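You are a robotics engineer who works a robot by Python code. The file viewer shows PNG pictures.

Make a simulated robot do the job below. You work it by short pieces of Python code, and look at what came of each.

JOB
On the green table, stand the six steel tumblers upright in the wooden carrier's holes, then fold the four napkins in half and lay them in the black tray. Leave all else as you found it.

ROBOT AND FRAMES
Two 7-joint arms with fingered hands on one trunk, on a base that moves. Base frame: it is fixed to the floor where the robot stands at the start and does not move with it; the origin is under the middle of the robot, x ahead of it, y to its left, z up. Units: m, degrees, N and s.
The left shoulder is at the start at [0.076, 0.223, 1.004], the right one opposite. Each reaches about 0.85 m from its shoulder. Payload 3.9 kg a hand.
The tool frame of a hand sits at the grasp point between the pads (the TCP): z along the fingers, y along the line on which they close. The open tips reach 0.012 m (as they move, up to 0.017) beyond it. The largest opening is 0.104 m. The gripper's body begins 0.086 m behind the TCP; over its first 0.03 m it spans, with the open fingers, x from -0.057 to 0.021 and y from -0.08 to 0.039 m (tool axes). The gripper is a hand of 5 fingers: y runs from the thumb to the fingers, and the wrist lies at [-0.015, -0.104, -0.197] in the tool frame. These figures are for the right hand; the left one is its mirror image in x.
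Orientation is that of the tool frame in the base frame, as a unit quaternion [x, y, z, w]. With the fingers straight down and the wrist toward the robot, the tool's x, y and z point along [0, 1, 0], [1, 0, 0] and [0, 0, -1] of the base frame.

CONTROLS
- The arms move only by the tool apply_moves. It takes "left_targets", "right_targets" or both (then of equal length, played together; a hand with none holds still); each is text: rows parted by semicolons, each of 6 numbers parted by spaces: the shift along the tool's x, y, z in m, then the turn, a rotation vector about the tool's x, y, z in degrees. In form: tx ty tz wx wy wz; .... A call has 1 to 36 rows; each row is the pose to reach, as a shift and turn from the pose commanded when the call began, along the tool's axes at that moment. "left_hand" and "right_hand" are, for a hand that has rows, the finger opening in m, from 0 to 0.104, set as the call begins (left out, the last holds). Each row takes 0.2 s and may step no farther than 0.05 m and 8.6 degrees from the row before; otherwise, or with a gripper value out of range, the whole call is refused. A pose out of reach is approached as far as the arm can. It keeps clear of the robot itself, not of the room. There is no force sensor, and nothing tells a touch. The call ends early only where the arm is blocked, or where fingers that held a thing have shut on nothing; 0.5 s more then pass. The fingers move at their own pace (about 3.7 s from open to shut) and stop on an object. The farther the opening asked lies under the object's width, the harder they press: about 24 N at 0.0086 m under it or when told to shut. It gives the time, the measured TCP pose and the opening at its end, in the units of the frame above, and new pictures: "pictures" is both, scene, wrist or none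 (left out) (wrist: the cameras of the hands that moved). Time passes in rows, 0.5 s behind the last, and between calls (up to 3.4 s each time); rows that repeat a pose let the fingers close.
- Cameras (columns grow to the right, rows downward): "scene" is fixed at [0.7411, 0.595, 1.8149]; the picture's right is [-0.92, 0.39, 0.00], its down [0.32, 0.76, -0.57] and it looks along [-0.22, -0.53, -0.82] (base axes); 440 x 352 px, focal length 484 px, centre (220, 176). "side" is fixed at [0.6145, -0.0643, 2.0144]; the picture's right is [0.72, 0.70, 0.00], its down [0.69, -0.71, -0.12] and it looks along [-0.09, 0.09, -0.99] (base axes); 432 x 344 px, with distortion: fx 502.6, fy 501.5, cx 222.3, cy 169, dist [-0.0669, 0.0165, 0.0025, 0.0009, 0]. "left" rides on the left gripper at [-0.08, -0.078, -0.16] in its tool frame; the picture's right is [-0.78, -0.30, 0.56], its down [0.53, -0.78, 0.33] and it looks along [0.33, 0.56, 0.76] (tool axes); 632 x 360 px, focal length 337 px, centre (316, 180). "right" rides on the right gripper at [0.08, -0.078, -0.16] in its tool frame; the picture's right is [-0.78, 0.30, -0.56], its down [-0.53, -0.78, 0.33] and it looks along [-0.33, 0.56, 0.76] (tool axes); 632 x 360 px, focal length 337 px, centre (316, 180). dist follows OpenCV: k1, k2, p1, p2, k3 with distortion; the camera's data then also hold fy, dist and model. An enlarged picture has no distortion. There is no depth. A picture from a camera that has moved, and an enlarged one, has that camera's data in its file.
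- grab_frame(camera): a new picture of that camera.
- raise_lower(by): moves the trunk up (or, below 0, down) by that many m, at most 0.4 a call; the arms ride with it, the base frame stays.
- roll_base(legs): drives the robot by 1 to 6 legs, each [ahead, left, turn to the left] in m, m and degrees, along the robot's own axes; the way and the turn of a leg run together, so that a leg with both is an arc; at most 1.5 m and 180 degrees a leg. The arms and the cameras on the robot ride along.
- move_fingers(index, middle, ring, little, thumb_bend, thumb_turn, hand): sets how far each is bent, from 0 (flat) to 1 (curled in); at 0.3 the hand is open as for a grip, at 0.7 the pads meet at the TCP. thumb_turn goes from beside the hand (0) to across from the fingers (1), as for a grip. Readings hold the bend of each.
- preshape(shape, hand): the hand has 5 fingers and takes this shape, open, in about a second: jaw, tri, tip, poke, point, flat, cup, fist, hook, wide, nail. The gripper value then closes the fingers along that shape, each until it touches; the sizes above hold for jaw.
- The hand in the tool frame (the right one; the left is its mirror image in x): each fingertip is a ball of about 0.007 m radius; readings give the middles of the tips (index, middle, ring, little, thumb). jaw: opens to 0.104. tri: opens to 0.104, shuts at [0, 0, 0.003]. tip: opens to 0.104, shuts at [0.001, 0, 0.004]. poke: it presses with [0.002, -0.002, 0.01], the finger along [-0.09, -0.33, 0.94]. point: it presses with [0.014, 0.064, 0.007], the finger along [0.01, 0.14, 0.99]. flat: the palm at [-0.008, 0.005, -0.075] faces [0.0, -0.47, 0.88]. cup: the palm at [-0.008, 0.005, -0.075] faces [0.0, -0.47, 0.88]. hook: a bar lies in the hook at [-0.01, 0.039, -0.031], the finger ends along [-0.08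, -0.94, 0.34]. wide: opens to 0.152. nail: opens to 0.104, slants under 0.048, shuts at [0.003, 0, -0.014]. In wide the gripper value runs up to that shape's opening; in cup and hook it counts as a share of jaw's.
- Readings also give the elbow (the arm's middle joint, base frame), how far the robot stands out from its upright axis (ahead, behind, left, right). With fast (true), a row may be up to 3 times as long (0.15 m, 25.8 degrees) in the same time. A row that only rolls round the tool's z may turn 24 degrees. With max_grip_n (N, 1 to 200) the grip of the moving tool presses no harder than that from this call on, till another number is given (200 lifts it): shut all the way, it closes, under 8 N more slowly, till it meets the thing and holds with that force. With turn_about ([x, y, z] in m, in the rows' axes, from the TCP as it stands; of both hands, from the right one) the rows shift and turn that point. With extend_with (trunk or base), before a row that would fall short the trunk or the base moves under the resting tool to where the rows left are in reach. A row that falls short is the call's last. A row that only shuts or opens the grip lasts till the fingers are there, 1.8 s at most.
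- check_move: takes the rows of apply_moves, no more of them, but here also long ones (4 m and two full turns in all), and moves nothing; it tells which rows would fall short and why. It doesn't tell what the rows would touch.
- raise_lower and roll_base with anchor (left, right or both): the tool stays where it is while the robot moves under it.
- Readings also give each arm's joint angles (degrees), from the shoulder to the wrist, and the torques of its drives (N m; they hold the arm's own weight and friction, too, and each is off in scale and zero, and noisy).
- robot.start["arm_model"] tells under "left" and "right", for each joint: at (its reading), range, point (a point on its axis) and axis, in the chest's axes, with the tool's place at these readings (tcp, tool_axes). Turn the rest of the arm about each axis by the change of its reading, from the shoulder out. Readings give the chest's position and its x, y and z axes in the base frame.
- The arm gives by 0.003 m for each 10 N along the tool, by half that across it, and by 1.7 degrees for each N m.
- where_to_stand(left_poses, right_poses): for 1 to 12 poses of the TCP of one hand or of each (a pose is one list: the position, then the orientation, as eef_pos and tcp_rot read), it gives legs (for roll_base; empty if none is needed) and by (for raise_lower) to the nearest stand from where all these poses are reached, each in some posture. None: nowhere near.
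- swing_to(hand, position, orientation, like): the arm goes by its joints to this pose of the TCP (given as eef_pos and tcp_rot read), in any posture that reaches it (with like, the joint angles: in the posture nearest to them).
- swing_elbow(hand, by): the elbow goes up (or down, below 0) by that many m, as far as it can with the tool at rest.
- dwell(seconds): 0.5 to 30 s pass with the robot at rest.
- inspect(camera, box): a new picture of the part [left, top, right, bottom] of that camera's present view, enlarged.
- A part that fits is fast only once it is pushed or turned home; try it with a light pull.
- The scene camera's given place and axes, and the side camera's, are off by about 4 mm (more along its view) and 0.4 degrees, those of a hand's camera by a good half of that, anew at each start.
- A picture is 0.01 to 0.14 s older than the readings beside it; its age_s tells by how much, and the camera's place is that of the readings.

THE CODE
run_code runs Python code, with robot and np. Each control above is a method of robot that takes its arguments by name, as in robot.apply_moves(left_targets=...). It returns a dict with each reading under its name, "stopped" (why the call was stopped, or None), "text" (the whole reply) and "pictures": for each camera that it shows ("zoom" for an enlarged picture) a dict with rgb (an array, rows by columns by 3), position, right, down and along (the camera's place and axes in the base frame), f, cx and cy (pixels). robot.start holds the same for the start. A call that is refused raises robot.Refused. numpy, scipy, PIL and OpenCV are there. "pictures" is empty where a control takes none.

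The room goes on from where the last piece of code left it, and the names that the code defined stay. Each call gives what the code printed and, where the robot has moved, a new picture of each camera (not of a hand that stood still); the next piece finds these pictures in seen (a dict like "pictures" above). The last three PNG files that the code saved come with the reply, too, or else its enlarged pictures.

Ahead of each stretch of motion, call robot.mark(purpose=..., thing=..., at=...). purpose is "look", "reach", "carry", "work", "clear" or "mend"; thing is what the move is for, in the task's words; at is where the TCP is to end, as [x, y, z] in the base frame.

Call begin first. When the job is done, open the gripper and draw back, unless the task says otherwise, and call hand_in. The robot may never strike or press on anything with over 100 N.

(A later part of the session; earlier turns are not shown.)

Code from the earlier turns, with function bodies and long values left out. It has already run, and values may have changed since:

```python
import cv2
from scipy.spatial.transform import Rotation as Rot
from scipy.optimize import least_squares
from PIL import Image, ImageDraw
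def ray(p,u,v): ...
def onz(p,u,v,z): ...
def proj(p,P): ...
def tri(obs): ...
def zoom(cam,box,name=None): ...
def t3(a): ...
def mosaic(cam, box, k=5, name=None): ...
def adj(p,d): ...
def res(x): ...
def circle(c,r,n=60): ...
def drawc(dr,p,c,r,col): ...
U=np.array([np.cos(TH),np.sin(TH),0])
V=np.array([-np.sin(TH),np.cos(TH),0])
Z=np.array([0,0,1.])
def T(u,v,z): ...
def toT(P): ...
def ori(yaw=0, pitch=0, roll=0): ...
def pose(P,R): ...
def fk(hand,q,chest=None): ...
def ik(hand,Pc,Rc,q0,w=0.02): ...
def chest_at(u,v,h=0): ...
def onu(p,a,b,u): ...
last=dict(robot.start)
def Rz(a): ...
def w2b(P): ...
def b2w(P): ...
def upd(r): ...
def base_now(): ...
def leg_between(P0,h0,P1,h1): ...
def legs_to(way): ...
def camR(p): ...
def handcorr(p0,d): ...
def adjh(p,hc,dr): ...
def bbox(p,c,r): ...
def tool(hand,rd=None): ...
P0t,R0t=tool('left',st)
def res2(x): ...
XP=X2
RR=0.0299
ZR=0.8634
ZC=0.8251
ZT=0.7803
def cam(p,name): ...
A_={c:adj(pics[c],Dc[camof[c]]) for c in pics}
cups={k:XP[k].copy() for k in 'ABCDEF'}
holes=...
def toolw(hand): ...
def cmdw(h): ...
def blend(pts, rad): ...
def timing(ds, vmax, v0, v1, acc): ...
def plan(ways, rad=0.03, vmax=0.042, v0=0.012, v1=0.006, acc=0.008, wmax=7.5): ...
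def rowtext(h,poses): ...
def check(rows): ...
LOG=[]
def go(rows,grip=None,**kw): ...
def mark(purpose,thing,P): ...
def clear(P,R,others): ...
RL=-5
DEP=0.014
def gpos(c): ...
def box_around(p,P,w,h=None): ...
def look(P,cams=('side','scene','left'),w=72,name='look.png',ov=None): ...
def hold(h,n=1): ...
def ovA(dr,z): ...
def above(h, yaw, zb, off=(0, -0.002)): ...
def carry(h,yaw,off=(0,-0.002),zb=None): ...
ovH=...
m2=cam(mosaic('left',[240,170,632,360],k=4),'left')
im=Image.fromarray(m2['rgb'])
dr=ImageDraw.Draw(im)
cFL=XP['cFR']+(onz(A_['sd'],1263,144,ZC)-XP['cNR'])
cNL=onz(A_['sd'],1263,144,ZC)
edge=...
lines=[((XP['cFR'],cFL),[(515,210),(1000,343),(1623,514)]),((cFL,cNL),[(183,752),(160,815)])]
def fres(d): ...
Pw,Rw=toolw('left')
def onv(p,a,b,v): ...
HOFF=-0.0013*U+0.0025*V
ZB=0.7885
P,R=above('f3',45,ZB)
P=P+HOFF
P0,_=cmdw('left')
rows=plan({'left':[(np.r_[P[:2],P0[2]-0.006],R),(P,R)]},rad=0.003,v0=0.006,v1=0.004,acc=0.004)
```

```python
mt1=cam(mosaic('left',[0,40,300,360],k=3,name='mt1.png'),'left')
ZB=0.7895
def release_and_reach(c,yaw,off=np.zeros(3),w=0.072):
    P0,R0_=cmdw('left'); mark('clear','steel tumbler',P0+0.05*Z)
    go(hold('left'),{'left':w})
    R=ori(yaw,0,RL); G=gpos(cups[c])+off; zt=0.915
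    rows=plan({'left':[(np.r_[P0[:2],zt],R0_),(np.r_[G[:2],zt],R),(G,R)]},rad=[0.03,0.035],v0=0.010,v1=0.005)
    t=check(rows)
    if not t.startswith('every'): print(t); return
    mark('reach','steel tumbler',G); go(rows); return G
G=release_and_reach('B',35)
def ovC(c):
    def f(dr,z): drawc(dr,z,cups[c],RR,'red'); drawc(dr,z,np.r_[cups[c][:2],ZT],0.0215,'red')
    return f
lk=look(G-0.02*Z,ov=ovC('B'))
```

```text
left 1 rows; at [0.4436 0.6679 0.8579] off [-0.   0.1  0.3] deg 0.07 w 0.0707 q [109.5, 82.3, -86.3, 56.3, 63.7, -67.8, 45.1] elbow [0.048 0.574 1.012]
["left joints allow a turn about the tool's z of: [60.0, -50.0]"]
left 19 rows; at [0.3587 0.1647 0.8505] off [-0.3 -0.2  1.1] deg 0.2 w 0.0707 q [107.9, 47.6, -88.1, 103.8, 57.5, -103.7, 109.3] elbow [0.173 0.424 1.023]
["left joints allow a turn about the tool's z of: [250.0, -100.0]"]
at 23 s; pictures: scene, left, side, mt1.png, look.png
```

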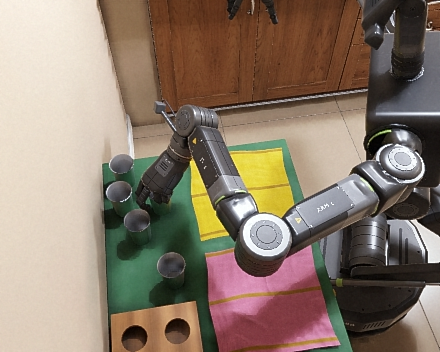

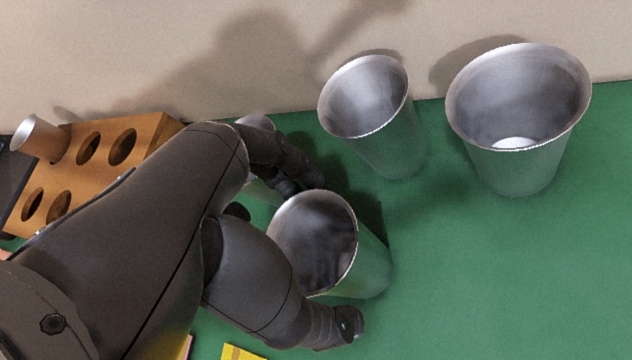

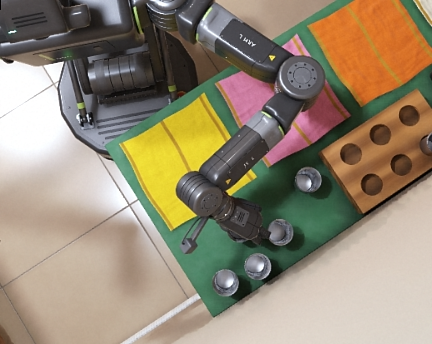

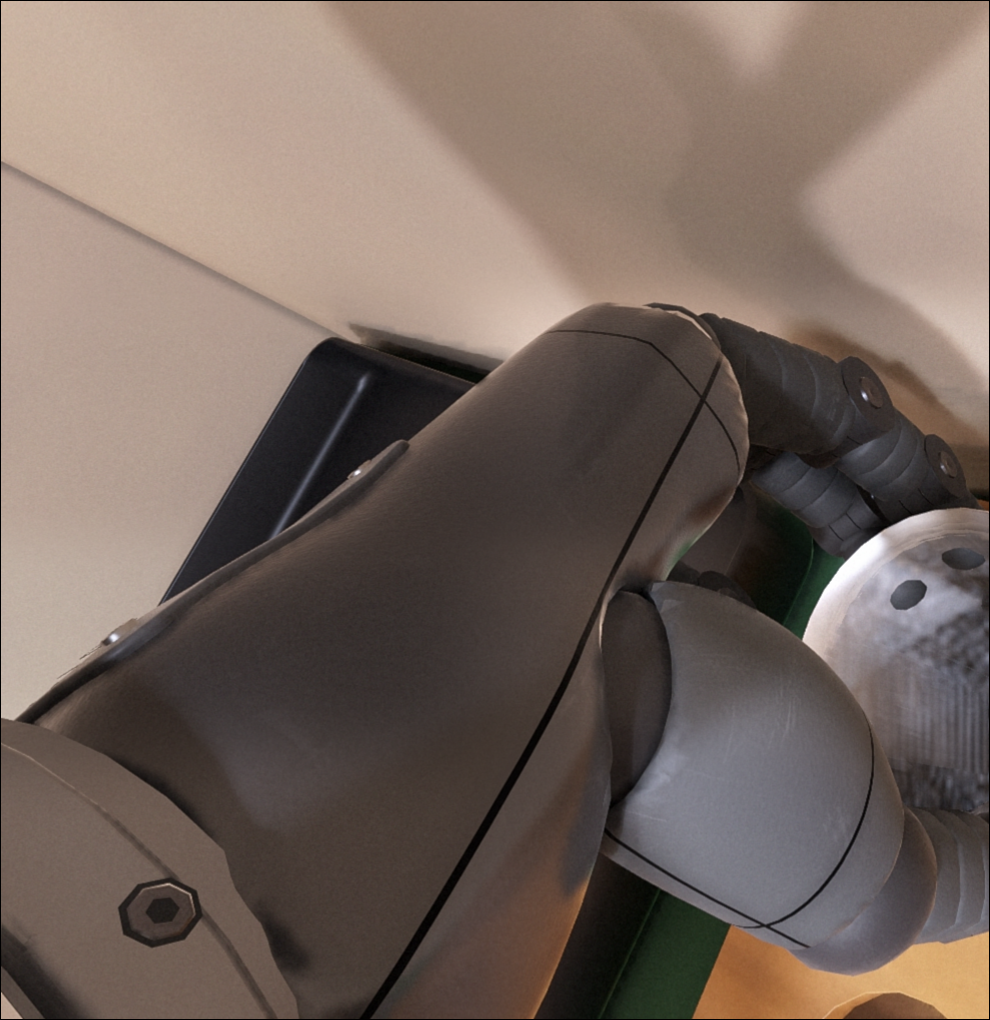

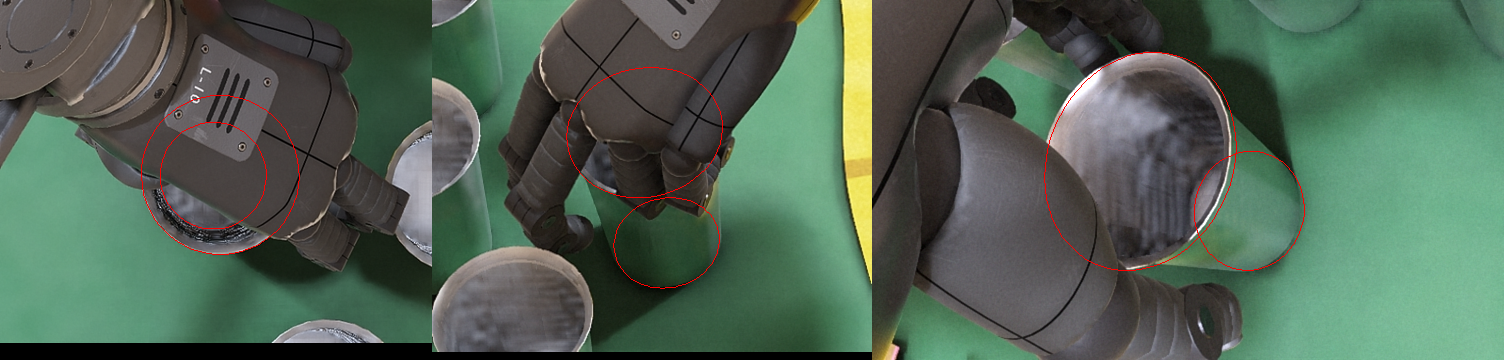

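```python
for P,R in LOG[-1][0]['left']: print(toT(P))
print(last['left_fingertips'],last['left_bend'])
m3s=cam(mosaic('side',[200,160,340,305],k=6,name='m3s.png'),'side')
m3c=cam(mosaic('scene',[100,140,200,300],k=6,name='m3c.png'),'scene')
m3l=cam(mosaic('left',[0,80,340,260],k=4,name='m3l.png'),'left')
```

```text
[0.4437 0.6677 0.8707]
[0.4436 0.6674 0.891 ]
[0.4411 0.6528 0.9125]
[0.4354 0.6187 0.915 ]
[0.4288 0.5797 0.915 ]
[0.4222 0.5403 0.915 ]
[0.4156 0.501  0.915 ]
[0.409  0.4616 0.915 ]
[0.4023 0.4223 0.915 ]
[0.3957 0.383  0.915 ]
[0.3891 0.3436 0.915 ]
[0.3825 0.3043 0.915 ]
[0.3758 0.2649 0.915 ]
[0.3692 0.2256 0.915 ]
[0.363 0.189 0.914]
[0.3594 0.1674 0.8959]
[0.359  0.165  0.8733]
[0.359  0.165  0.8577]
[0.359  0.165  0.8494]
[[-0.0092, 0.0433, 0.004], [0.0089, 0.0427, 0.0034], [0.025, -0.0069, -0.0556], [0.0361, -0.008, -0.062], [0.0, -0.0435, 0.0027]] [0.42, 0.43, 0.95, 0.96, 0.43, 0.99]
at 23 s; pictures: m3s.png, m3c.png, m3l.png
```

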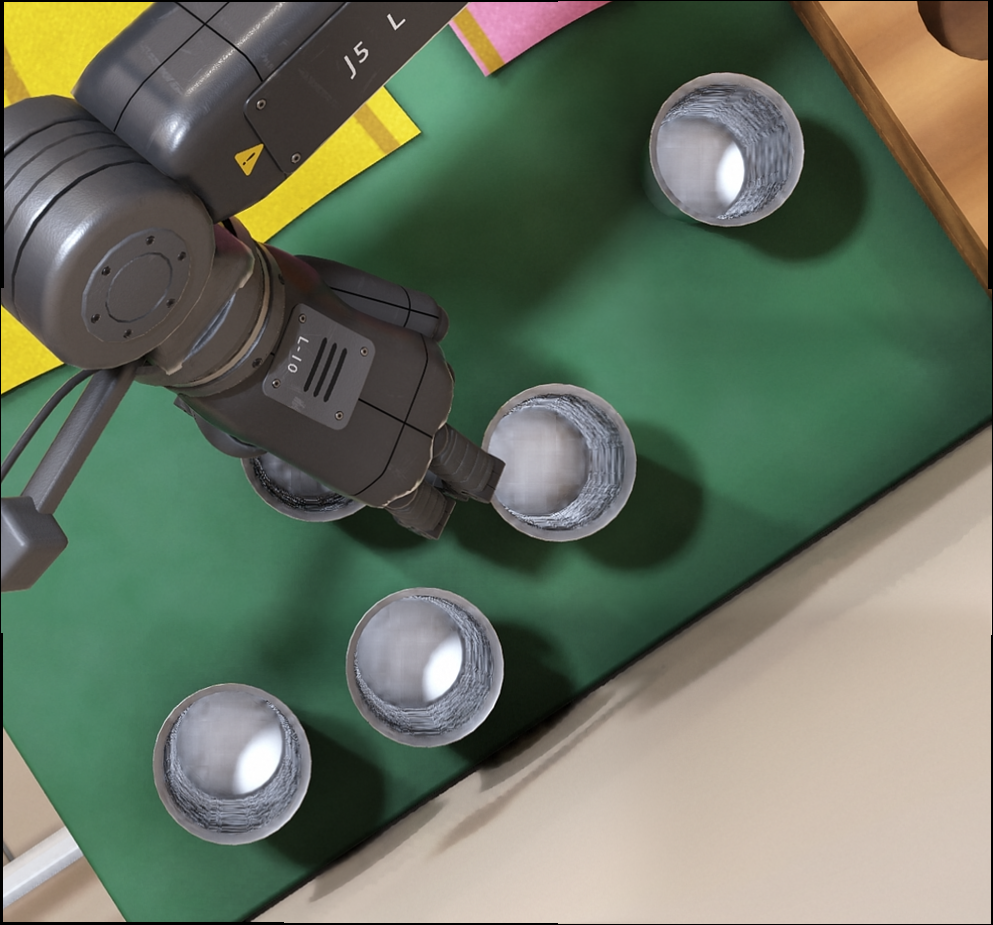

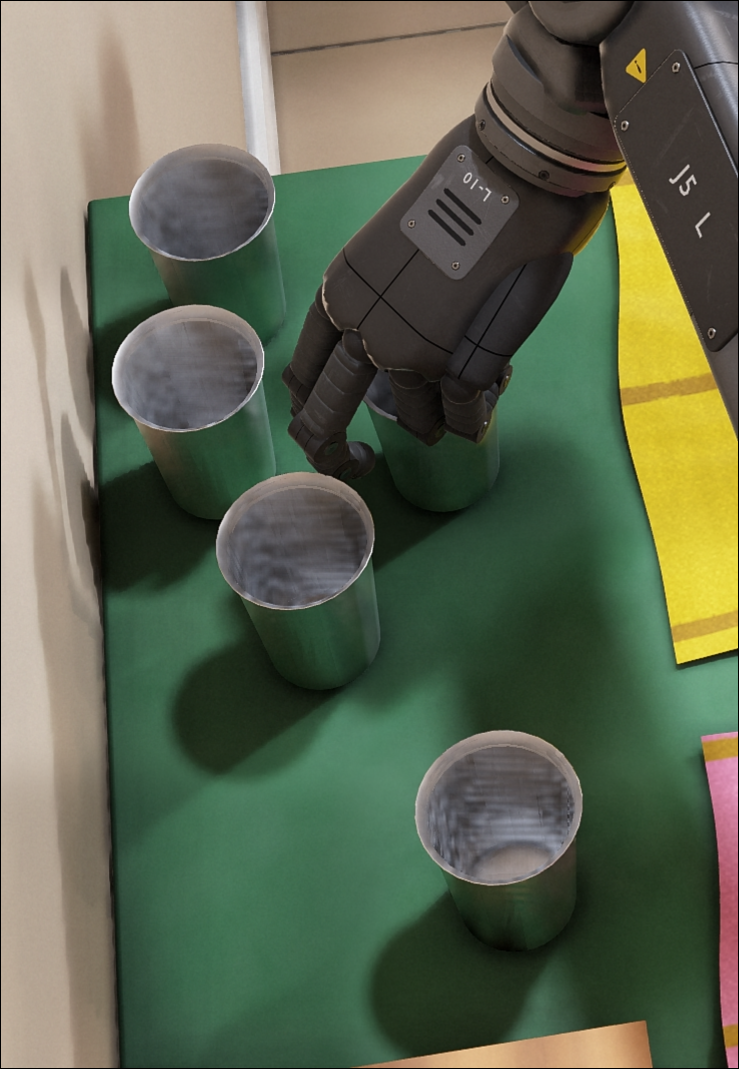

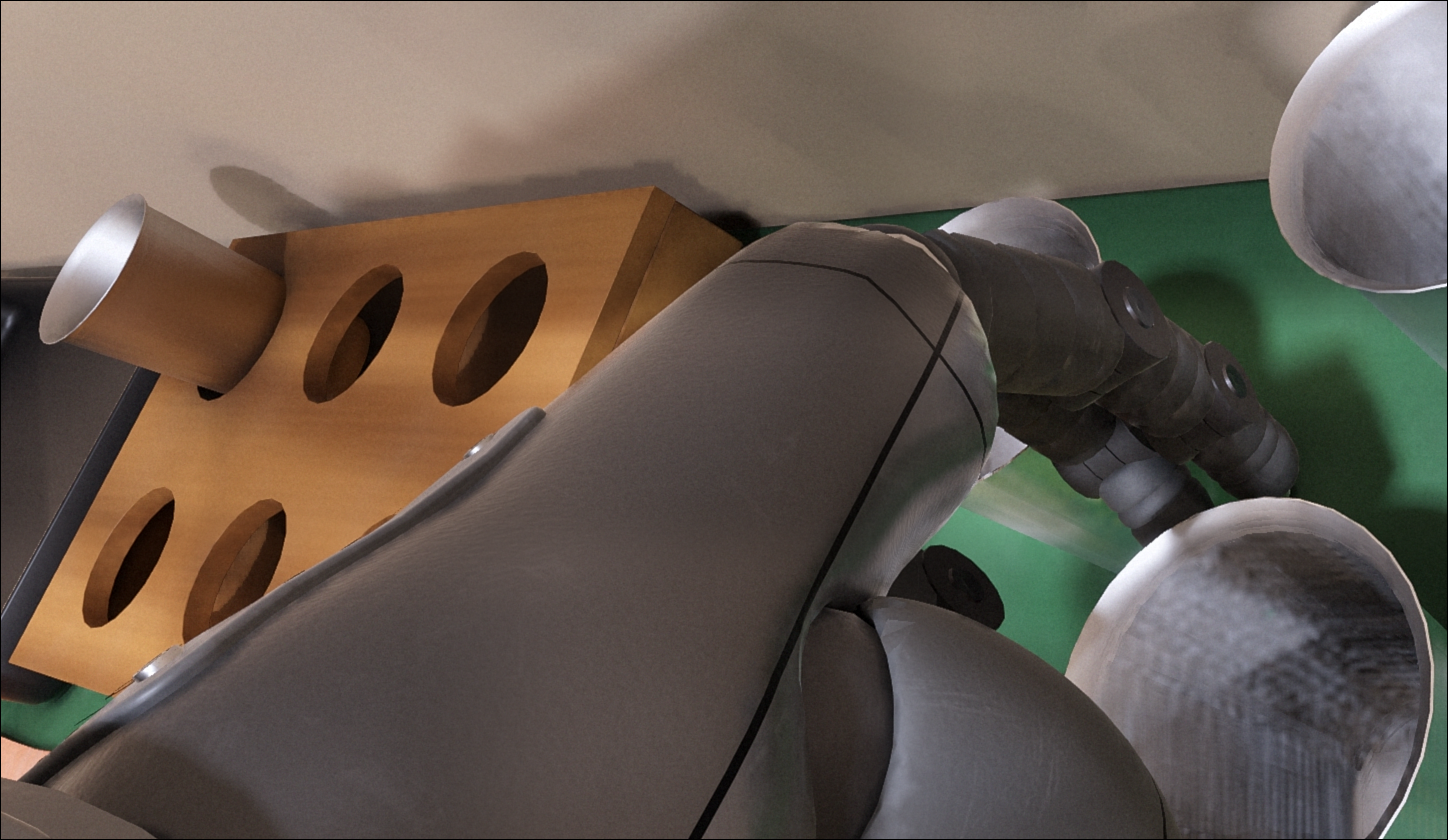

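```python
def fitrim(z,c0,zr=None,span=0.008):
    # outer edge of a rim against the green table, along rays from the guess
    zr=zr or ZR; im=cv2.GaussianBlur(z['rgb'].astype(np.float32),(0,0),1.0); g=im[...,0]/np.maximum(im[...,1],1)
    c=np.array(c0[:2],float)
    for it in range(3):
        pts_=[]
        for a in np.linspace(0,2*np.pi,72,endpoint=False):
            rs=np.linspace(RR-span,RR+span,81); P=np.c_[c[0]+rs*np.cos(a),c[1]+rs*np.sin(a),np.full(81,zr)]; uv=proj(z,P).astype(np.float32)
            val=cv2.remap(g,uv[None,:,0],uv[None,:,1],cv2.INTER_LINEAR)[0]; d=val[4:]-val[:-4]; i=np.argmin(d)
            if d[i]<-0.12: pts_.append(P[i+2,:2])
        pts_=np.array(pts_)
        if len(pts_)<15: return None,len(pts_)
        s_=least_squares(lambda c:(np.linalg.norm(pts_-c,axis=1)-RR)*1000,c,loss='cauchy',f_scale=0.5,x_scale=1e-3); c=s_.x
    return np.r_[c,zr],int((np.abs(s_.fun)<0.8).sum())
Cn,e=tri([(m3s,559,462),(m3c,296,540)]); print('C now',toT(Cn),e,'was',toT(cups['C']))
cups['C']=np.r_[onz(m3s,559,462,ZR)[:2],ZR]
for k in 'CDEF':
    c,n=fitrim(m3s,cups[k]); print(k,toT(c),n,np.round((c-cups[k])*1000,1))
for k,uv in {'D':(727,149),'E':(231,763.5),'F':(425,667)}.items(): print(k,np.round((onz(m3s,*uv,ZR)-cups[k])*1000,1))
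print('carrier',toT(onz(m3c,646,1021,ZC)),toT(XP['cNR']))
```

```text
C now [0.4149 0.2382 0.8637] [0.0001, 0.0001] was [0.3725 0.2686 0.8634]
C [0.4149 0.2378 0.8634] 64 [-0.2 -0.3  0. ]
D [0.3506 0.3594 0.8634] 71 [-0.4  0.1 -0. ]
E [0.4415 0.0722 0.8634] 72 [-0.2 -0.2  0. ]
F [0.4512 0.1529 0.8634] 72 [-0.1  0.1  0. ]
D [-0.3  0.  -0. ]
E [-0.6 -0.4  0. ]
F [0. 0. 0.]
carrier [0.3099 0.432  0.8251] [0.3108 0.4321 0.8252]
at 23 s; pictures: none, as the robot has not moved
```

```python
cups['C']=fitrim(m3s,cups['C'])[0]
def grip_and_place(h,yaw,hoff):
    mark('reach','steel tumbler',cmdw('left')[0]); go(hold('left'),{'left':0.0},max_grip_n=10)
    ft=np.array(last['left_fingertips']); print(ft[[0,1,4]].tolist())
    if not (0.043<last['left_gripper_width']<0.049 and abs(ft[0,1]-ft[1,1])<0.003 and abs(ft[4,1]+0.033)<0.003): print('grip differs'); return False
    P0,R0_=cmdw('left'); P,R=above(h,yaw,ZB); P=P+hoff; zt=ZR-DEP+0.115
    rows=plan({'left':[(np.r_[P0[:2],zt],R0_),(np.r_[P[:2],zt],R),(P,R)]},rad=[0.04,0.035],v0=0.008,v1=0.003,acc=0.0035)
    t=check(rows)
    if not t.startswith('every'): print(t); return False
    mark('carry','steel tumbler',P); go(rows); print(np.array(last['left_fingertips'])[[0,1,4]].tolist()); return True
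HOFF=-0.0014*U+0.0030*V
ok=grip_and_place('f2',45,HOFF)
lk=look(holes['f2']+0.02*Z,cams=('side','left'),ov=ovH('f2'),w=56)
```

```text
left 1 rows; at [0.3585 0.1651 0.8505] off [-0.5  0.2  1.1] deg 0.2 w 0.0444 q [107.9, 47.7, -88.0, 103.9, 57.4, -103.7, 109.3] elbow [0.173 0.424 1.023]
["left joints allow a turn about the tool's z of: [250.0, -100.0]"]
[[-0.0098, 0.0289, 0.0043], [0.009, 0.0306, 0.0038], [0.0004, -0.0324, 0.0031]]
left 24 rows; at [0.4452 0.577  0.8625] off [ 0.6 -3.9  3.9] deg 0.39 w 0.0444 q [114.5, 81.9, -93.3, 72.6, 59.8, -74.1, 61.5] elbow [0.05  0.573 1.017]
["left joints allow a turn about the tool's z of: [90.0, -70.0]"]
[[-0.0098, 0.0272, 0.0032], [0.0089, 0.0279, 0.0041], [-0.0008, -0.0315, 0.0033]]
at 30 s; pictures: scene, left, side, look.png
```

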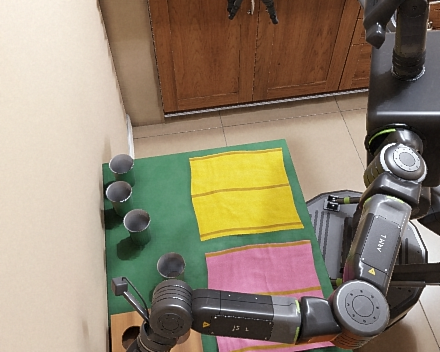

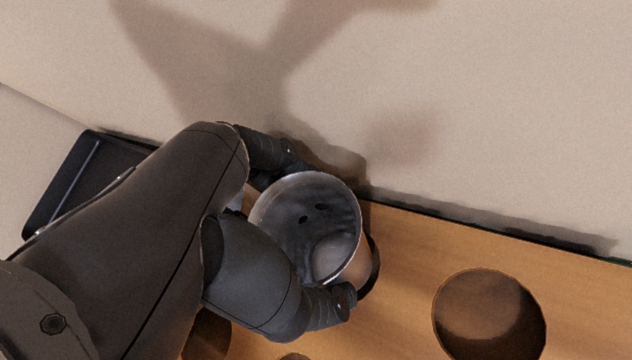

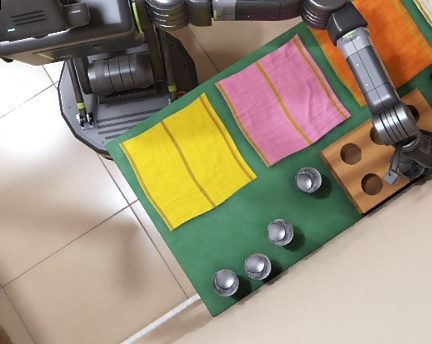

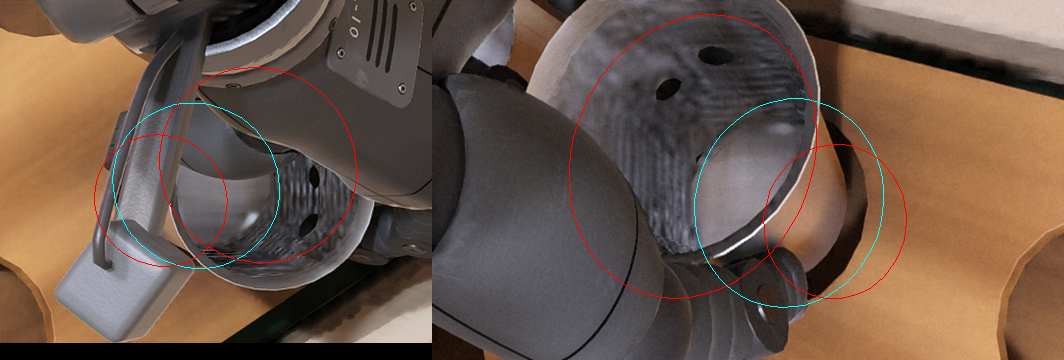

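```python
m4=cam(mosaic('left',[215,140,420,340],k=5,name='m4.png'),'left')
m4s=cam(mosaic('side',[375,130,432,200],k=6,name='m4s.png'),'side')
print(last['left_joint torques'],last['left_fingertips'])
for P,R in LOG[-1][0]['left']: print(toT(P))
```

```text
[6.35, 0.0, 3.7, -0.9, -0.73, -1.12, -0.28] [[-0.0098, 0.0272, 0.0032], [0.0089, 0.0279, 0.0041], [0.0248, -0.0051, -0.0651], [0.0368, -0.006, -0.0701], [-0.0008, -0.0315, 0.0033]]
[0.359 0.165 0.859]
[0.359  0.165  0.8721]
[0.359  0.165  0.8887]
[0.359  0.165  0.9086]
[0.3591 0.1654 0.932 ]
[0.3613 0.1762 0.9558]
[0.367  0.204  0.9644]
[0.3737 0.2371 0.9644]
[0.3811 0.2735 0.9644]
[0.3892 0.3132 0.9644]
[0.3975 0.354  0.9644]
[0.4058 0.3948 0.9644]
[0.4141 0.4354 0.9644]
[0.4219 0.4737 0.9644]
[0.4291 0.5087 0.9644]
[0.4355 0.5402 0.9644]
[0.4411 0.5676 0.9593]
[0.4436 0.58   0.9383]
[0.4437 0.5806 0.9165]
[0.4437 0.5806 0.898 ]
[0.4437 0.5806 0.883 ]
[0.4437 0.5806 0.8714]
[0.4437 0.5806 0.8633]
[0.4437 0.5806 0.8586]
at 30 s; pictures: m4.png, m4s.png
```

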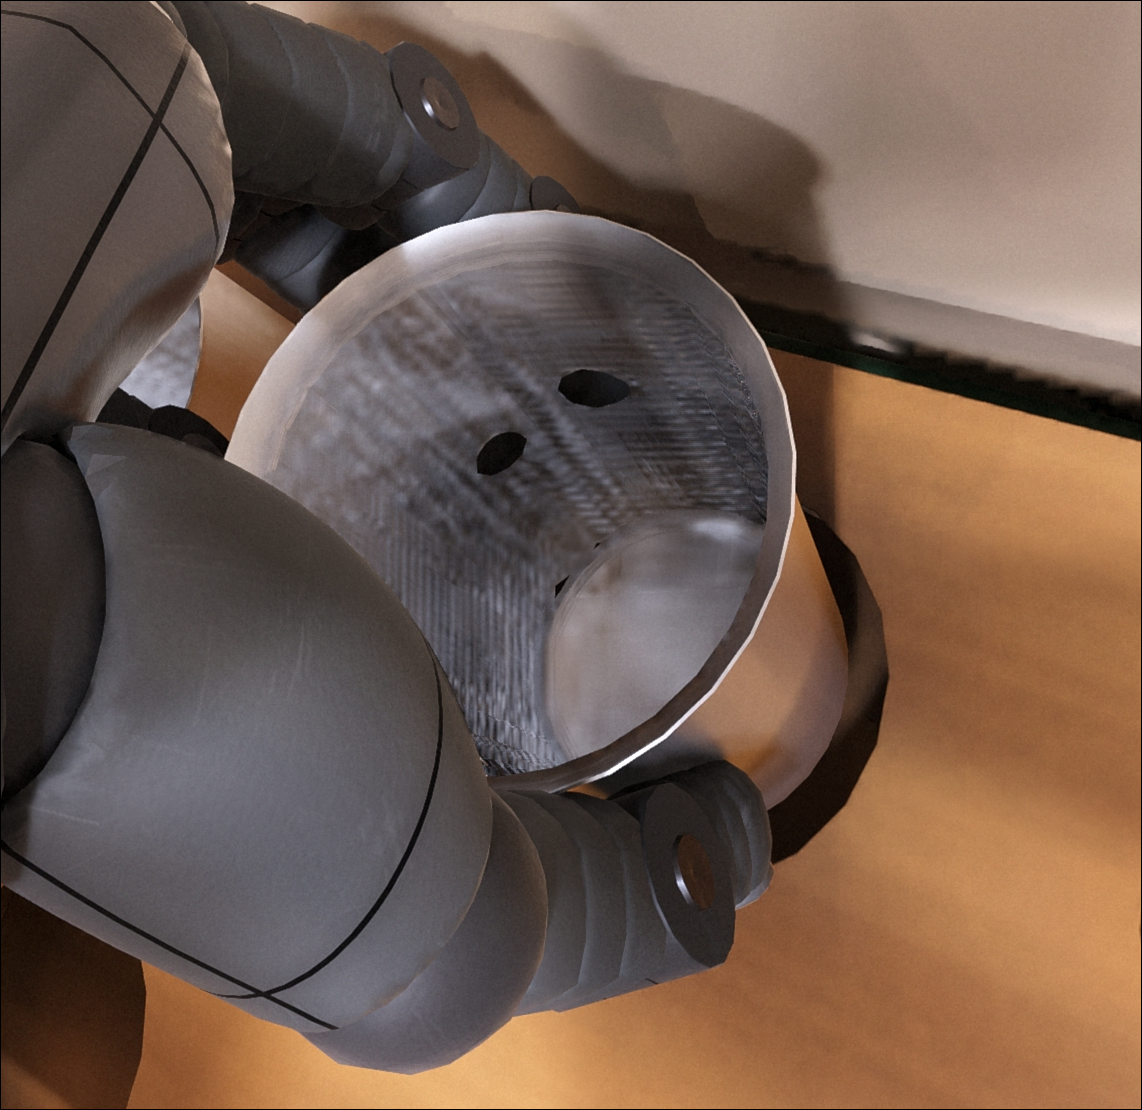

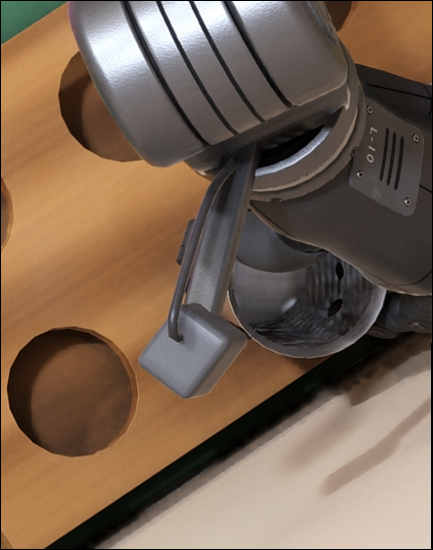

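```python
HT=ZR-ZT
def fitcup(p,rim,foot,inner=(),x0=None):
    def parts(x):
        ax=np.array([x[3],x[4],1.]); ax/=np.linalg.norm(ax); return x[:3],ax
    def f(x):
        c,ax=parts(x); r=[]
        for L,cc,rad,w in ((rim,c,RR,1),(foot,c-ax*(HT-0.001),0.0213,1),(inner,c-ax*(HT-0.003),0.0200,0.3)):
            for uv in L:
                o,d=ray(p,*uv); P=o+d*((cc-o)@ax)/(d@ax); r.append((np.linalg.norm(P-cc)-rad)*1000*w)
        return np.array(r)
    s_=least_squares(f,np.r_[x0,0,0],x_scale=[1e-3]*3+[1e-2]*2); c,ax=parts(s_.x)
    return c,ax,np.sqrt(np.mean(s_.fun**2))
def fitshift(p,edge,lines):
    def f(x):
        q=adj(p,np.r_[x,0,0,0,0]); r=[]
        for k,L in edge.items():
            for uv in L: r.append(np.linalg.norm(onz(q,*uv,ZC)-holes[k])-0.0262)
        for (a,b),L in lines:
            n=np.cross(b-a,Z); n/=np.linalg.norm(n)
            for uv in L: r.append((onz(q,*uv,ZC)-a)@n)
        return np.array(r)*1000
    s_=least_squares(f,np.zeros(2),x_scale=1e-3); return -np.r_[s_.x,0],np.sqrt(np.mean(s_.fun**2))
sh,e=fitshift(m4,{'f2':[(805,507),(853,552),(882,612),(889,677),(878,745),(847,804),(801,851)],'n2':[(140,965),(146,995),(142,1055),(128,1108)]},[((XP['cFR'],cFL),[(770,347),(1141,440)])])
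print('carrier seems shifted by',sh@U,sh@V,e)
Pw,Rw=toolw('left')
c,ax,e=fitcup(m4,[(225,455),(240,413),(265,365),(300,318),(346,275),(392,246),(442,225),(492,213),(545,210),(597,216),(650,234),(695,262),(737,301),(768,348),(787,397),(796,450),(795,505),(782,565),(757,630),(715,692),(668,738),(607,776),(555,792)],
  [(848,660),(842,715),(815,768),(770,808)],[(548,660),(560,605),(600,550),(660,518),(705,512),(560,745)],Pw+0.03*Z)
ft=c-ax*HT
print('rim',toT(c),'foot',toT(ft),'axis',ax@U,ax@V,'tilt',np.degrees(np.arccos(ax[2])),e,'hole',toT(holes['f2']+sh),'tcp',toT(Pw))
print('in tool: rim',Rw.T@(c-Pw),'foot',Rw.T@(ft-Pw))
im=Image.fromarray(m4s['rgb']); dr=ImageDraw.Draw(im)
e1=np.cross(ax,U); e1/=np.linalg.norm(e1); e2=np.cross(ax,e1); a=np.linspace(0,2*np.pi,60)[:,None]
dr.line([tuple(x) for x in proj(m4s,c-sh+RR*(np.cos(a)*e1+np.sin(a)*e2))],fill='red'); dr.line([tuple(x) for x in proj(m4s,c+RR*(np.cos(a)*e1+np.sin(a)*e2))],fill='yellow')
for k in holes: drawc(dr,m4s,holes[k],0.0264,'cyan')
im.resize((im.width*2,im.height*2)).save('o.png')
```

```text
carrier seems shifted by 0.002441181292539472 0.02008643628257124 16.681921118486635
rim [0.4492 0.57   0.8979] foot [0.4422 0.5849 0.8164] axis 0.08339555679319627 -0.1787014791967431 tilt 11.37344766741675 0.19090716058008675 hole [0.4462 0.5963 0.8251] tcp [0.4452 0.577  0.8625]
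in tool: rim [-0.011  -0.0019 -0.0345] foot [0.0118 0.0032 0.0452]
at 30 s; pictures: o.png
```

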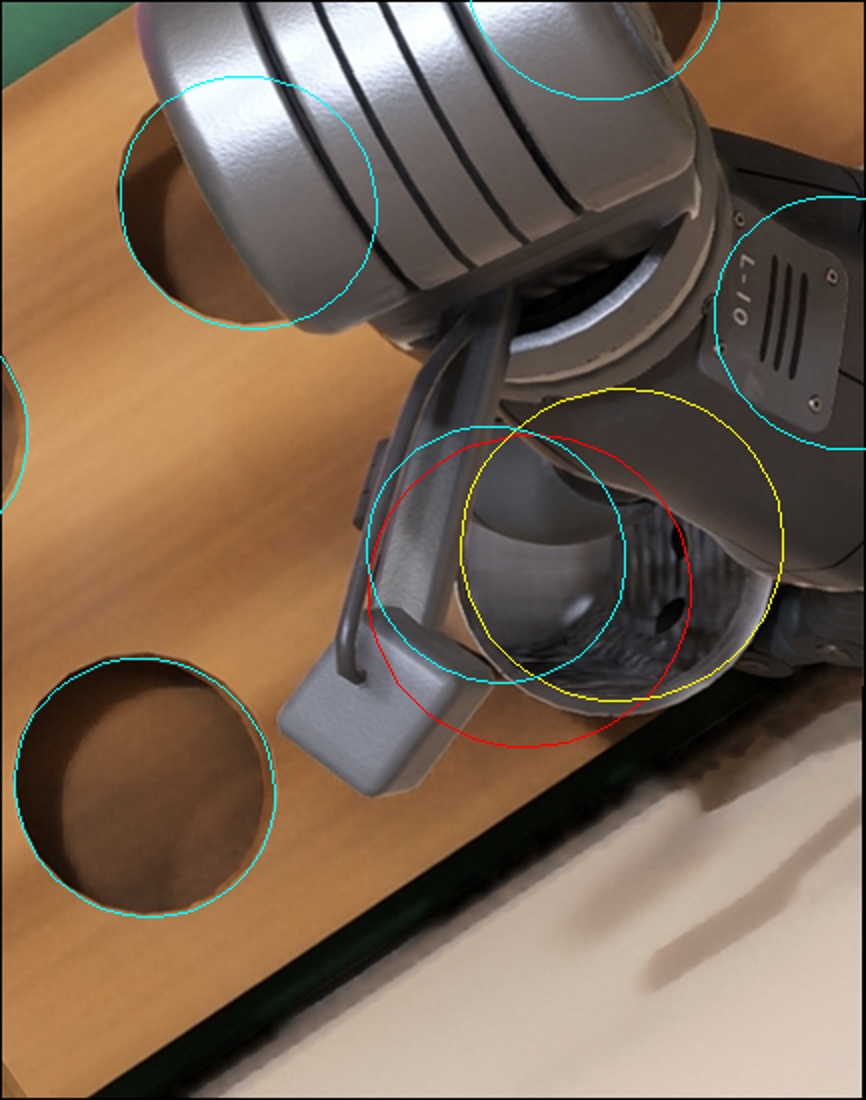

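```python
sh,e=fitshift(m4,{'f2':[(805,507),(853,552),(882,612),(889,677),(878,745),(847,804),(801,851)],'n3':[(140,965),(146,995),(142,1055),(128,1108)]},[((XP['cFR'],cFL),[(770,347),(1141,440)])])
print('carrier seems shifted by',sh@U,sh@V,e)
assert e<1.0 and np.linalg.norm(sh)<0.007
rt,ftl=Rw.T@(c-Pw),Rw.T@(ft-Pw)
def tcp_for(R,zfoot,H):
    a,b=R@rt,R@ftl; d=(a-b)/np.linalg.norm(a-b); z0=zfoot-b[2]
    m=b+d*((ZC-0.004-zfoot)/d[2]); return np.r_[H[:2]-m[:2],z0],np.degrees(np.arccos(d[2]))
H=holes['f2']+sh; R=ori(46,-2,-12)
P1,t1=tcp_for(R,0.8165,H); P2,t2=tcp_for(R,0.800,H); print(toT(P1),toT(P2),t1,toT(cmdw('left')[0]))
rows=plan({'left':[(P1,R),(P2,R)]},rad=0.003,vmax=0.008,v0=0.004,v1=0.003,acc=0.002,wmax=2.5); print(check(rows))
mark('mend','steel tumbler',P2); r=go(rows); print(last['left_joint torques'],last['left_fingertips'])
lk=look(holes['f2']+0.02*Z,cams=('side','left'),w=56)
```

```text
carrier seems shifted by -0.002495819824135301 0.00315639667616811 0.1934763419178044
[0.4415 0.5771 0.8633] [0.441  0.5782 0.8468] 4.213719737228446 [0.4437 0.5806 0.8586]
every row is in reach
left 7 rows; at [0.4407 0.5781 0.8473] off [-0.4 -0.   0.5] deg 0.16 w 0.0423 q [112.2, 85.6, -92.7, 74.7, 64.1, -68.7, 64.7] elbow [0.032 0.584 1.011]
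["left joints allow a turn about the tool's z of: [90.0, -70.0]"]
[10.28, -2.71, 7.22, 1.39, -0.38, 0.38, 0.02] [[-0.0104, 0.028, 0.003], [0.0093, 0.0285, 0.0038], [0.0248, -0.0051, -0.0651], [0.0368, -0.006, -0.0701], [-0.0001, -0.031, 0.0031]]
at 33 s; pictures: scene, left, side, look.png
```

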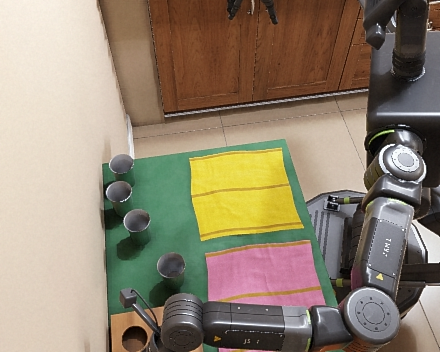

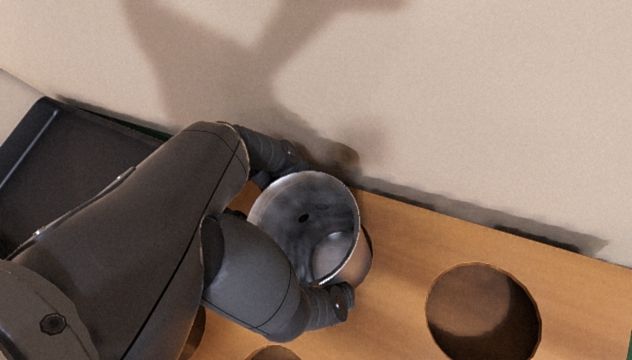

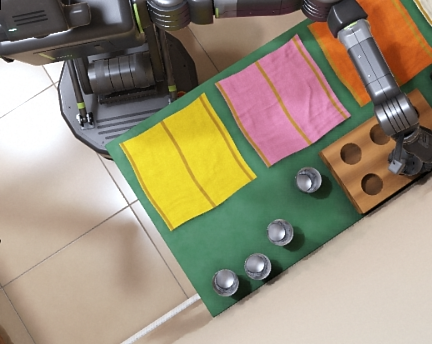

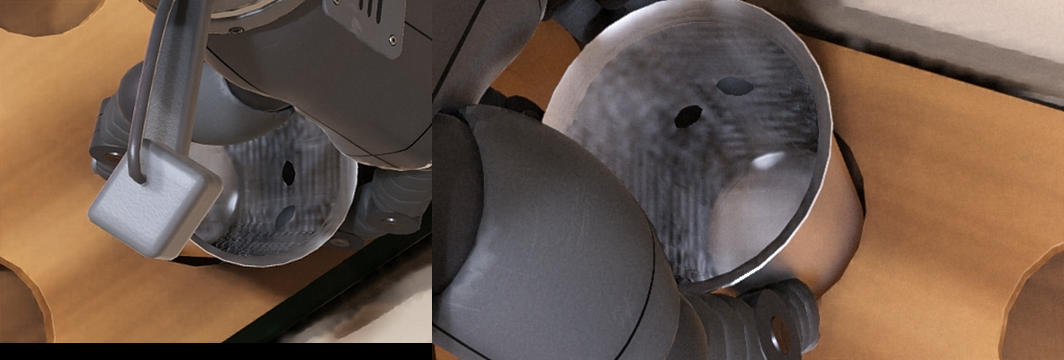

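```python
def recheck(ks):
    m=cam(mosaic('side',[205,160,335,305],k=4),'side'); ok=True
    for k in ks:
        c,n=fitrim(m,cups[k])
        if c is None or n<35: print(k,'not found at its place',n); ok=False
        else: print(k,np.round((c-cups[k])*1000,1)[:2],n); cups[k]=c
    return ok
def release_and_reach(c,yaw,ks,off=np.zeros(3),w=0.072):
    P0,R0_=cmdw('left'); mark('clear','steel tumbler',P0+0.05*Z)
    go(hold('left'),{'left':w})
    if not recheck(ks): return
    R=ori(yaw,0,RL); G=gpos(cups[c])+off; zt=0.925
    rows=plan({'left':[(np.r_[P0[:2],zt],R0_),(np.r_[G[:2],zt],R),(G,R)]},rad=[0.03,0.03],v0=0.010,v1=0.004,acc=0.005)
    t=check(rows)
    if not t.startswith('every'): print(t); return
    mark('reach','steel tumbler',G); go(rows); return G
mt2=cam(mosaic('left',[0,60,300,300],k=3,name='mt2.png'),'left')
P,R=cmdw('left'); mark('carry','steel tumbler',P-0.006*Z); go({'left':[(P-0.004*Z,R),(P-0.006*Z,R)]})
G=release_and_reach('C',35,'CDEF')
lk=look(G-0.02*Z,ov=ovC('C'))
```

```text
left 2 rows; at [0.4412 0.5778 0.8414] off [ 0.1 -0.4  0.6] deg 0.16 w 0.0423 q [111.5, 85.6, -93.0, 74.7, 64.1, -67.8, 65.2] elbow [0.032 0.584 1.01 ]
["left joints allow a turn about the tool's z of: [90.0, -70.0]"]
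left 1 rows; at [0.4409 0.5775 0.8409] off [-0.2 -0.6  0.1] deg 0.16 w 0.0717 q [111.4, 85.6, -93.1, 74.8, 64.1, -67.7, 65.3] elbow [0.032 0.584 1.01 ]
["left joints allow a turn about the tool's z of: [90.0, -70.0]"]
C [-0.  0.] 65
D [-0.   0.2] 61
E [-0.3 -0.2] 71
F [-0.4 -0.1] 54
left 18 rows; at [0.4143 0.238  0.8503] off [-0.6  0.3  0.9] deg 0.16 w 0.0717 q [110.2, 55.5, -92.4, 95.9, 57.0, -92.8, 97.3] elbow [0.151 0.464 1.03 ]
["left joints allow a turn about the tool's z of: [170.0, -110.0]"]
at 40 s; pictures: scene, left, side, mt2.png, look.png
```

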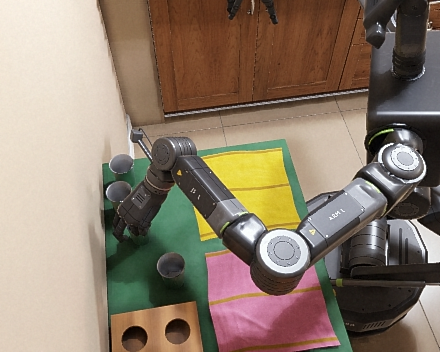

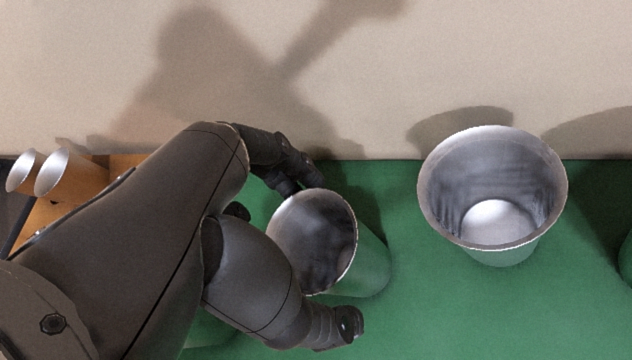

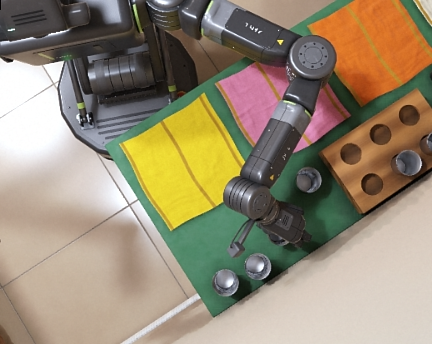

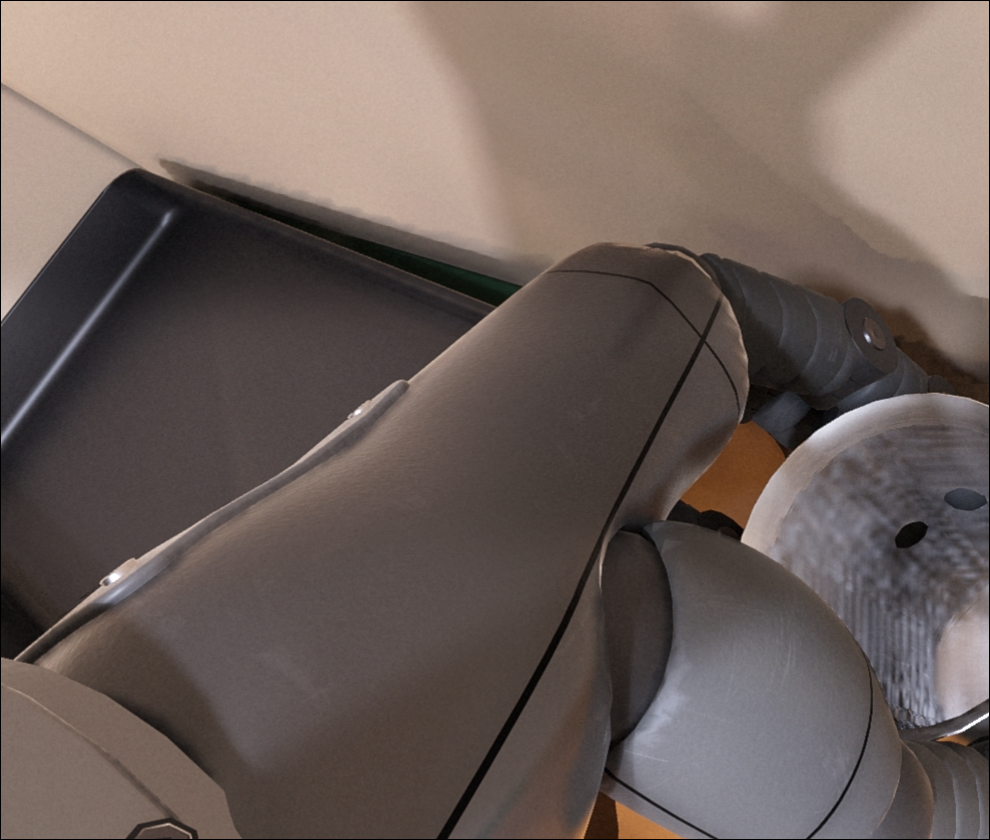

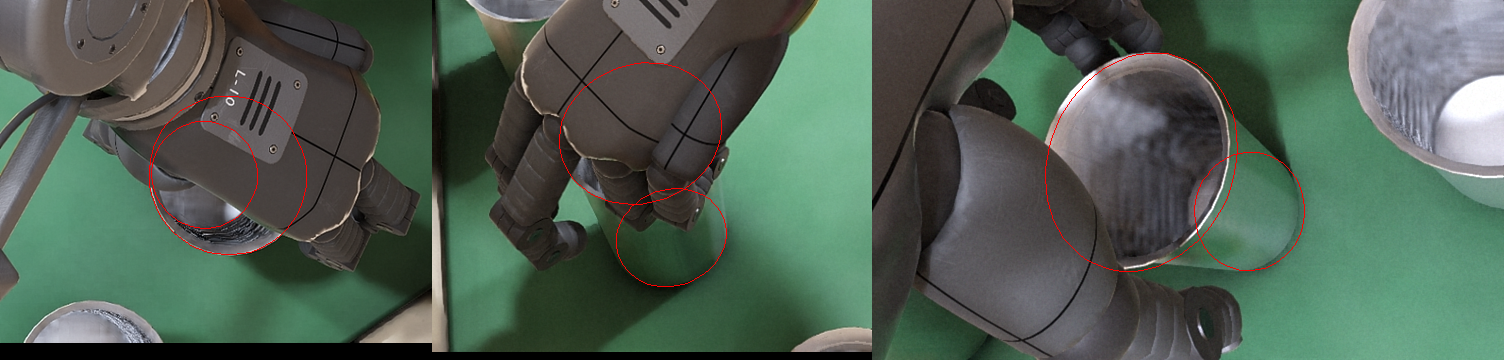

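```python
def handrim(c):
    z=cam(zoom('left',[185,150,445,300]),'left'); return fitrim(z,cups[c],span=0.006)
def grip_and_carry(c,h,yaw,hoff):
    cc,n=handrim(c); Pm,_=toolw('left'); P,R=cmdw('left'); d=np.r_[(cc-Pm)[:2],0]; print('rim from TCP mm',np.round(d*1000,1),n)
    if n<20 or np.linalg.norm(d)>0.006: return False
    d=d+ori(np.degrees(np.arctan2(R[:,1]@V,R[:,1]@U)))@np.array([0,0.001,0])
    mark('reach','steel tumbler',P+d); go({'left':[(P+d,R),(P+d,R)]},{'left':0.0},max_grip_n=10)
    ft=np.array(last['left_fingertips']); print(ft[[0,1,4]].tolist())
    if not (0.043<last['left_gripper_width']<0.049): print('grip differs'); return False
    P0,R0_=cmdw('left'); P,R=above(h,yaw,ZC+0.009); P=P+hoff; zt=ZR-DEP+0.115
    rows=plan({'left':[(np.r_[P0[:2],zt],R0_),(np.r_[P[:2],zt],R),(P,R)]},rad=[0.04,0.035],v0=0.008,v1=0.005,acc=0.006)
    t=check(rows)
    if not t.startswith('every'): print(t); return False
    mark('carry','steel tumbler',above(h,yaw,ZB)[0]+hoff); go(rows); print(np.array(last['left_fingertips'])[[0,1,4]].tolist()); return True
def footview(h,hoff):
    z=cam(zoom('left',[262,185,466,345]),'left'); k=2
    im=Image.fromarray(z['rgb']).resize((z['rgb'].shape[1]*k,z['rgb'].shape[0]*k),Image.BICUBIC)
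    z2=dict(z); z2.update(f=z['f']*k,cx=(z['cx']+.5)*k-.5,cy=(z['cy']+.5)*k-.5,rgb=np.array(im)); dr=ImageDraw.Draw(im)
    Pw,Rw=toolw('left'); Rv=Rw@Rot.from_euler('y',-RL,degrees=True).as_matrix()
    for c_,r_,col in ((holes[h]+hoff,0.0263,'cyan'),(Pw+Rv@np.array([0,-0.002,HT-DEP]),0.0215,'red'),(Pw+Rv@np.array([0,-0.001,-DEP]),RR,'red')):
        for x,y in proj(z2,circle(c_,r_,49)): dr.ellipse([x-1,y-1,x+1,y+1],fill=col)
    im.save('foot.png'); return z2
HOFF=-0.0022*U+0.0030*V
ok=grip_and_carry('C','f1',45,HOFF)
fv=footview('f1',HOFF)
```

```text
rim from TCP mm [1.6 1.7 0. ] 36
left 2 rows; at [0.4165 0.2396 0.8501] off [-0.6 -0.8  0.7] deg 0.16 w 0.0539 q [110.2, 55.5, -92.3, 95.5, 56.9, -92.5, 96.9] elbow [0.151 0.465 1.03 ]
["left joints allow a turn about the tool's z of: [170.0, -100.0]"]
[[-0.0096, 0.0349, 0.0038], [0.009, 0.0337, 0.0041], [0.0002, -0.0336, 0.0025]]
grip differs
at 41 s; pictures: scene, left, side, foot.png
```

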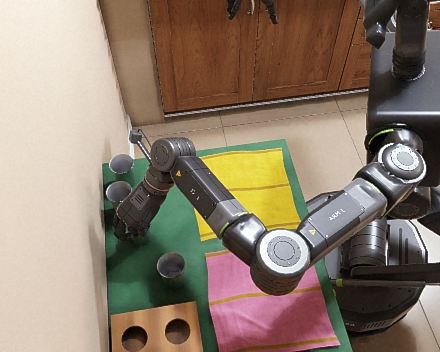

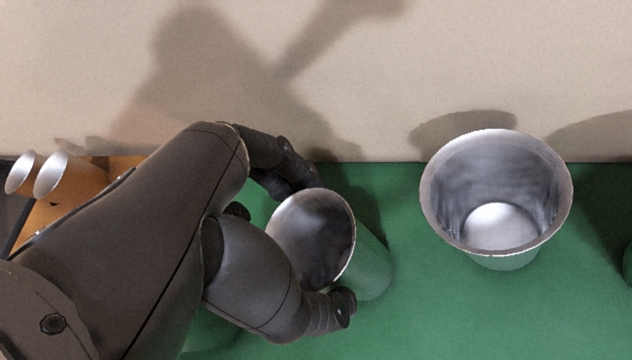

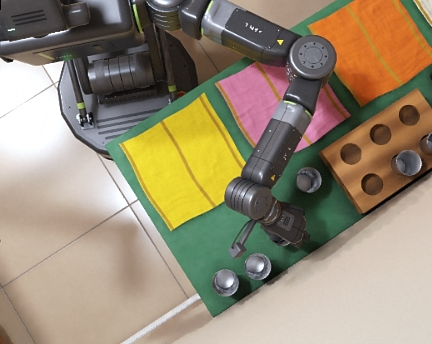

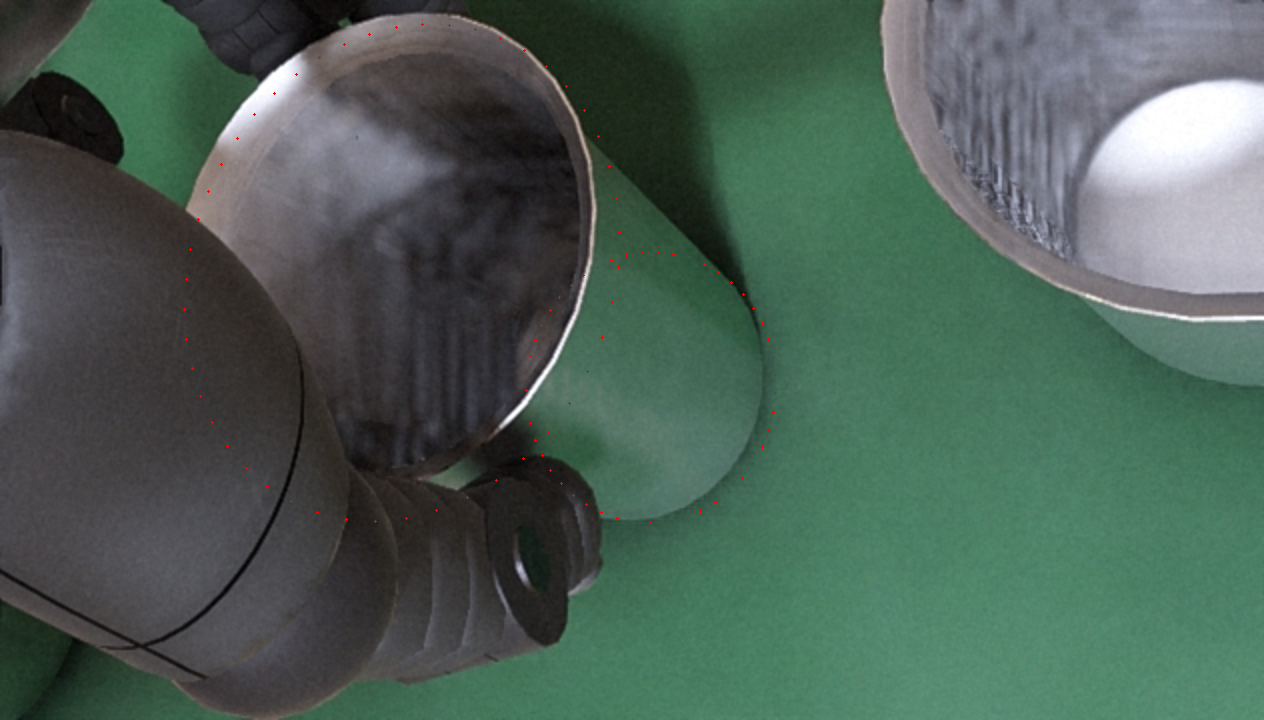

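```python
def carry_to(h,yaw,hoff):
    P0,R0_=cmdw('left'); P,R=above(h,yaw,ZC+0.009); P=P+hoff; zt=ZR-DEP+0.115
    rows=plan({'left':[(np.r_[P0[:2],zt],R0_),(np.r_[P[:2],zt],R),(P,R)]},rad=[0.04,0.035],v0=0.008,v1=0.005,acc=0.006)
    t=check(rows)
    if not t.startswith('every'): print(t); return False
    mark('carry','steel tumbler',above(h,yaw,ZB)[0]+hoff); go(rows); print(np.array(last['left_fingertips'])[[0,1,4]].tolist()); return True
go(hold('left'),{'left':0.0},max_grip_n=10); print(np.array(last['left_fingertips'])[[0,1,4]].tolist())
if 0.042<last['left_gripper_width']<0.049: carry_to('f1',45,HOFF)
fv=footview('f1',HOFF)
```

```text
left 1 rows; at [0.4164 0.2397 0.8499] off [-0.7 -0.7  0.5] deg 0.16 w 0.0462 q [110.2, 55.5, -92.3, 95.5, 56.9, -92.5, 96.9] elbow [0.151 0.465 1.03 ]
["left joints allow a turn about the tool's z of: [170.0, -100.0]"]
[[-0.0084, 0.0282, 0.0038], [0.0088, 0.0287, 0.0037], [0.0002, -0.0336, 0.0025]]
left 15 rows; at [0.443  0.4927 0.9039] off [-0.1 -0.2  0.7] deg 0.2 w 0.0455 q [117.4, 76.2, -90.5, 80.7, 57.8, -86.7, 70.3] elbow [0.073 0.555 1.03 ]
["left joints allow a turn about the tool's z of: [110.0, -80.0]"]
[[-0.0088, 0.0266, 0.004], [0.0087, 0.0285, 0.0029], [0.0001, -0.0328, 0.0031]]
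at 46 s; pictures: scene, left, side, foot.png
```

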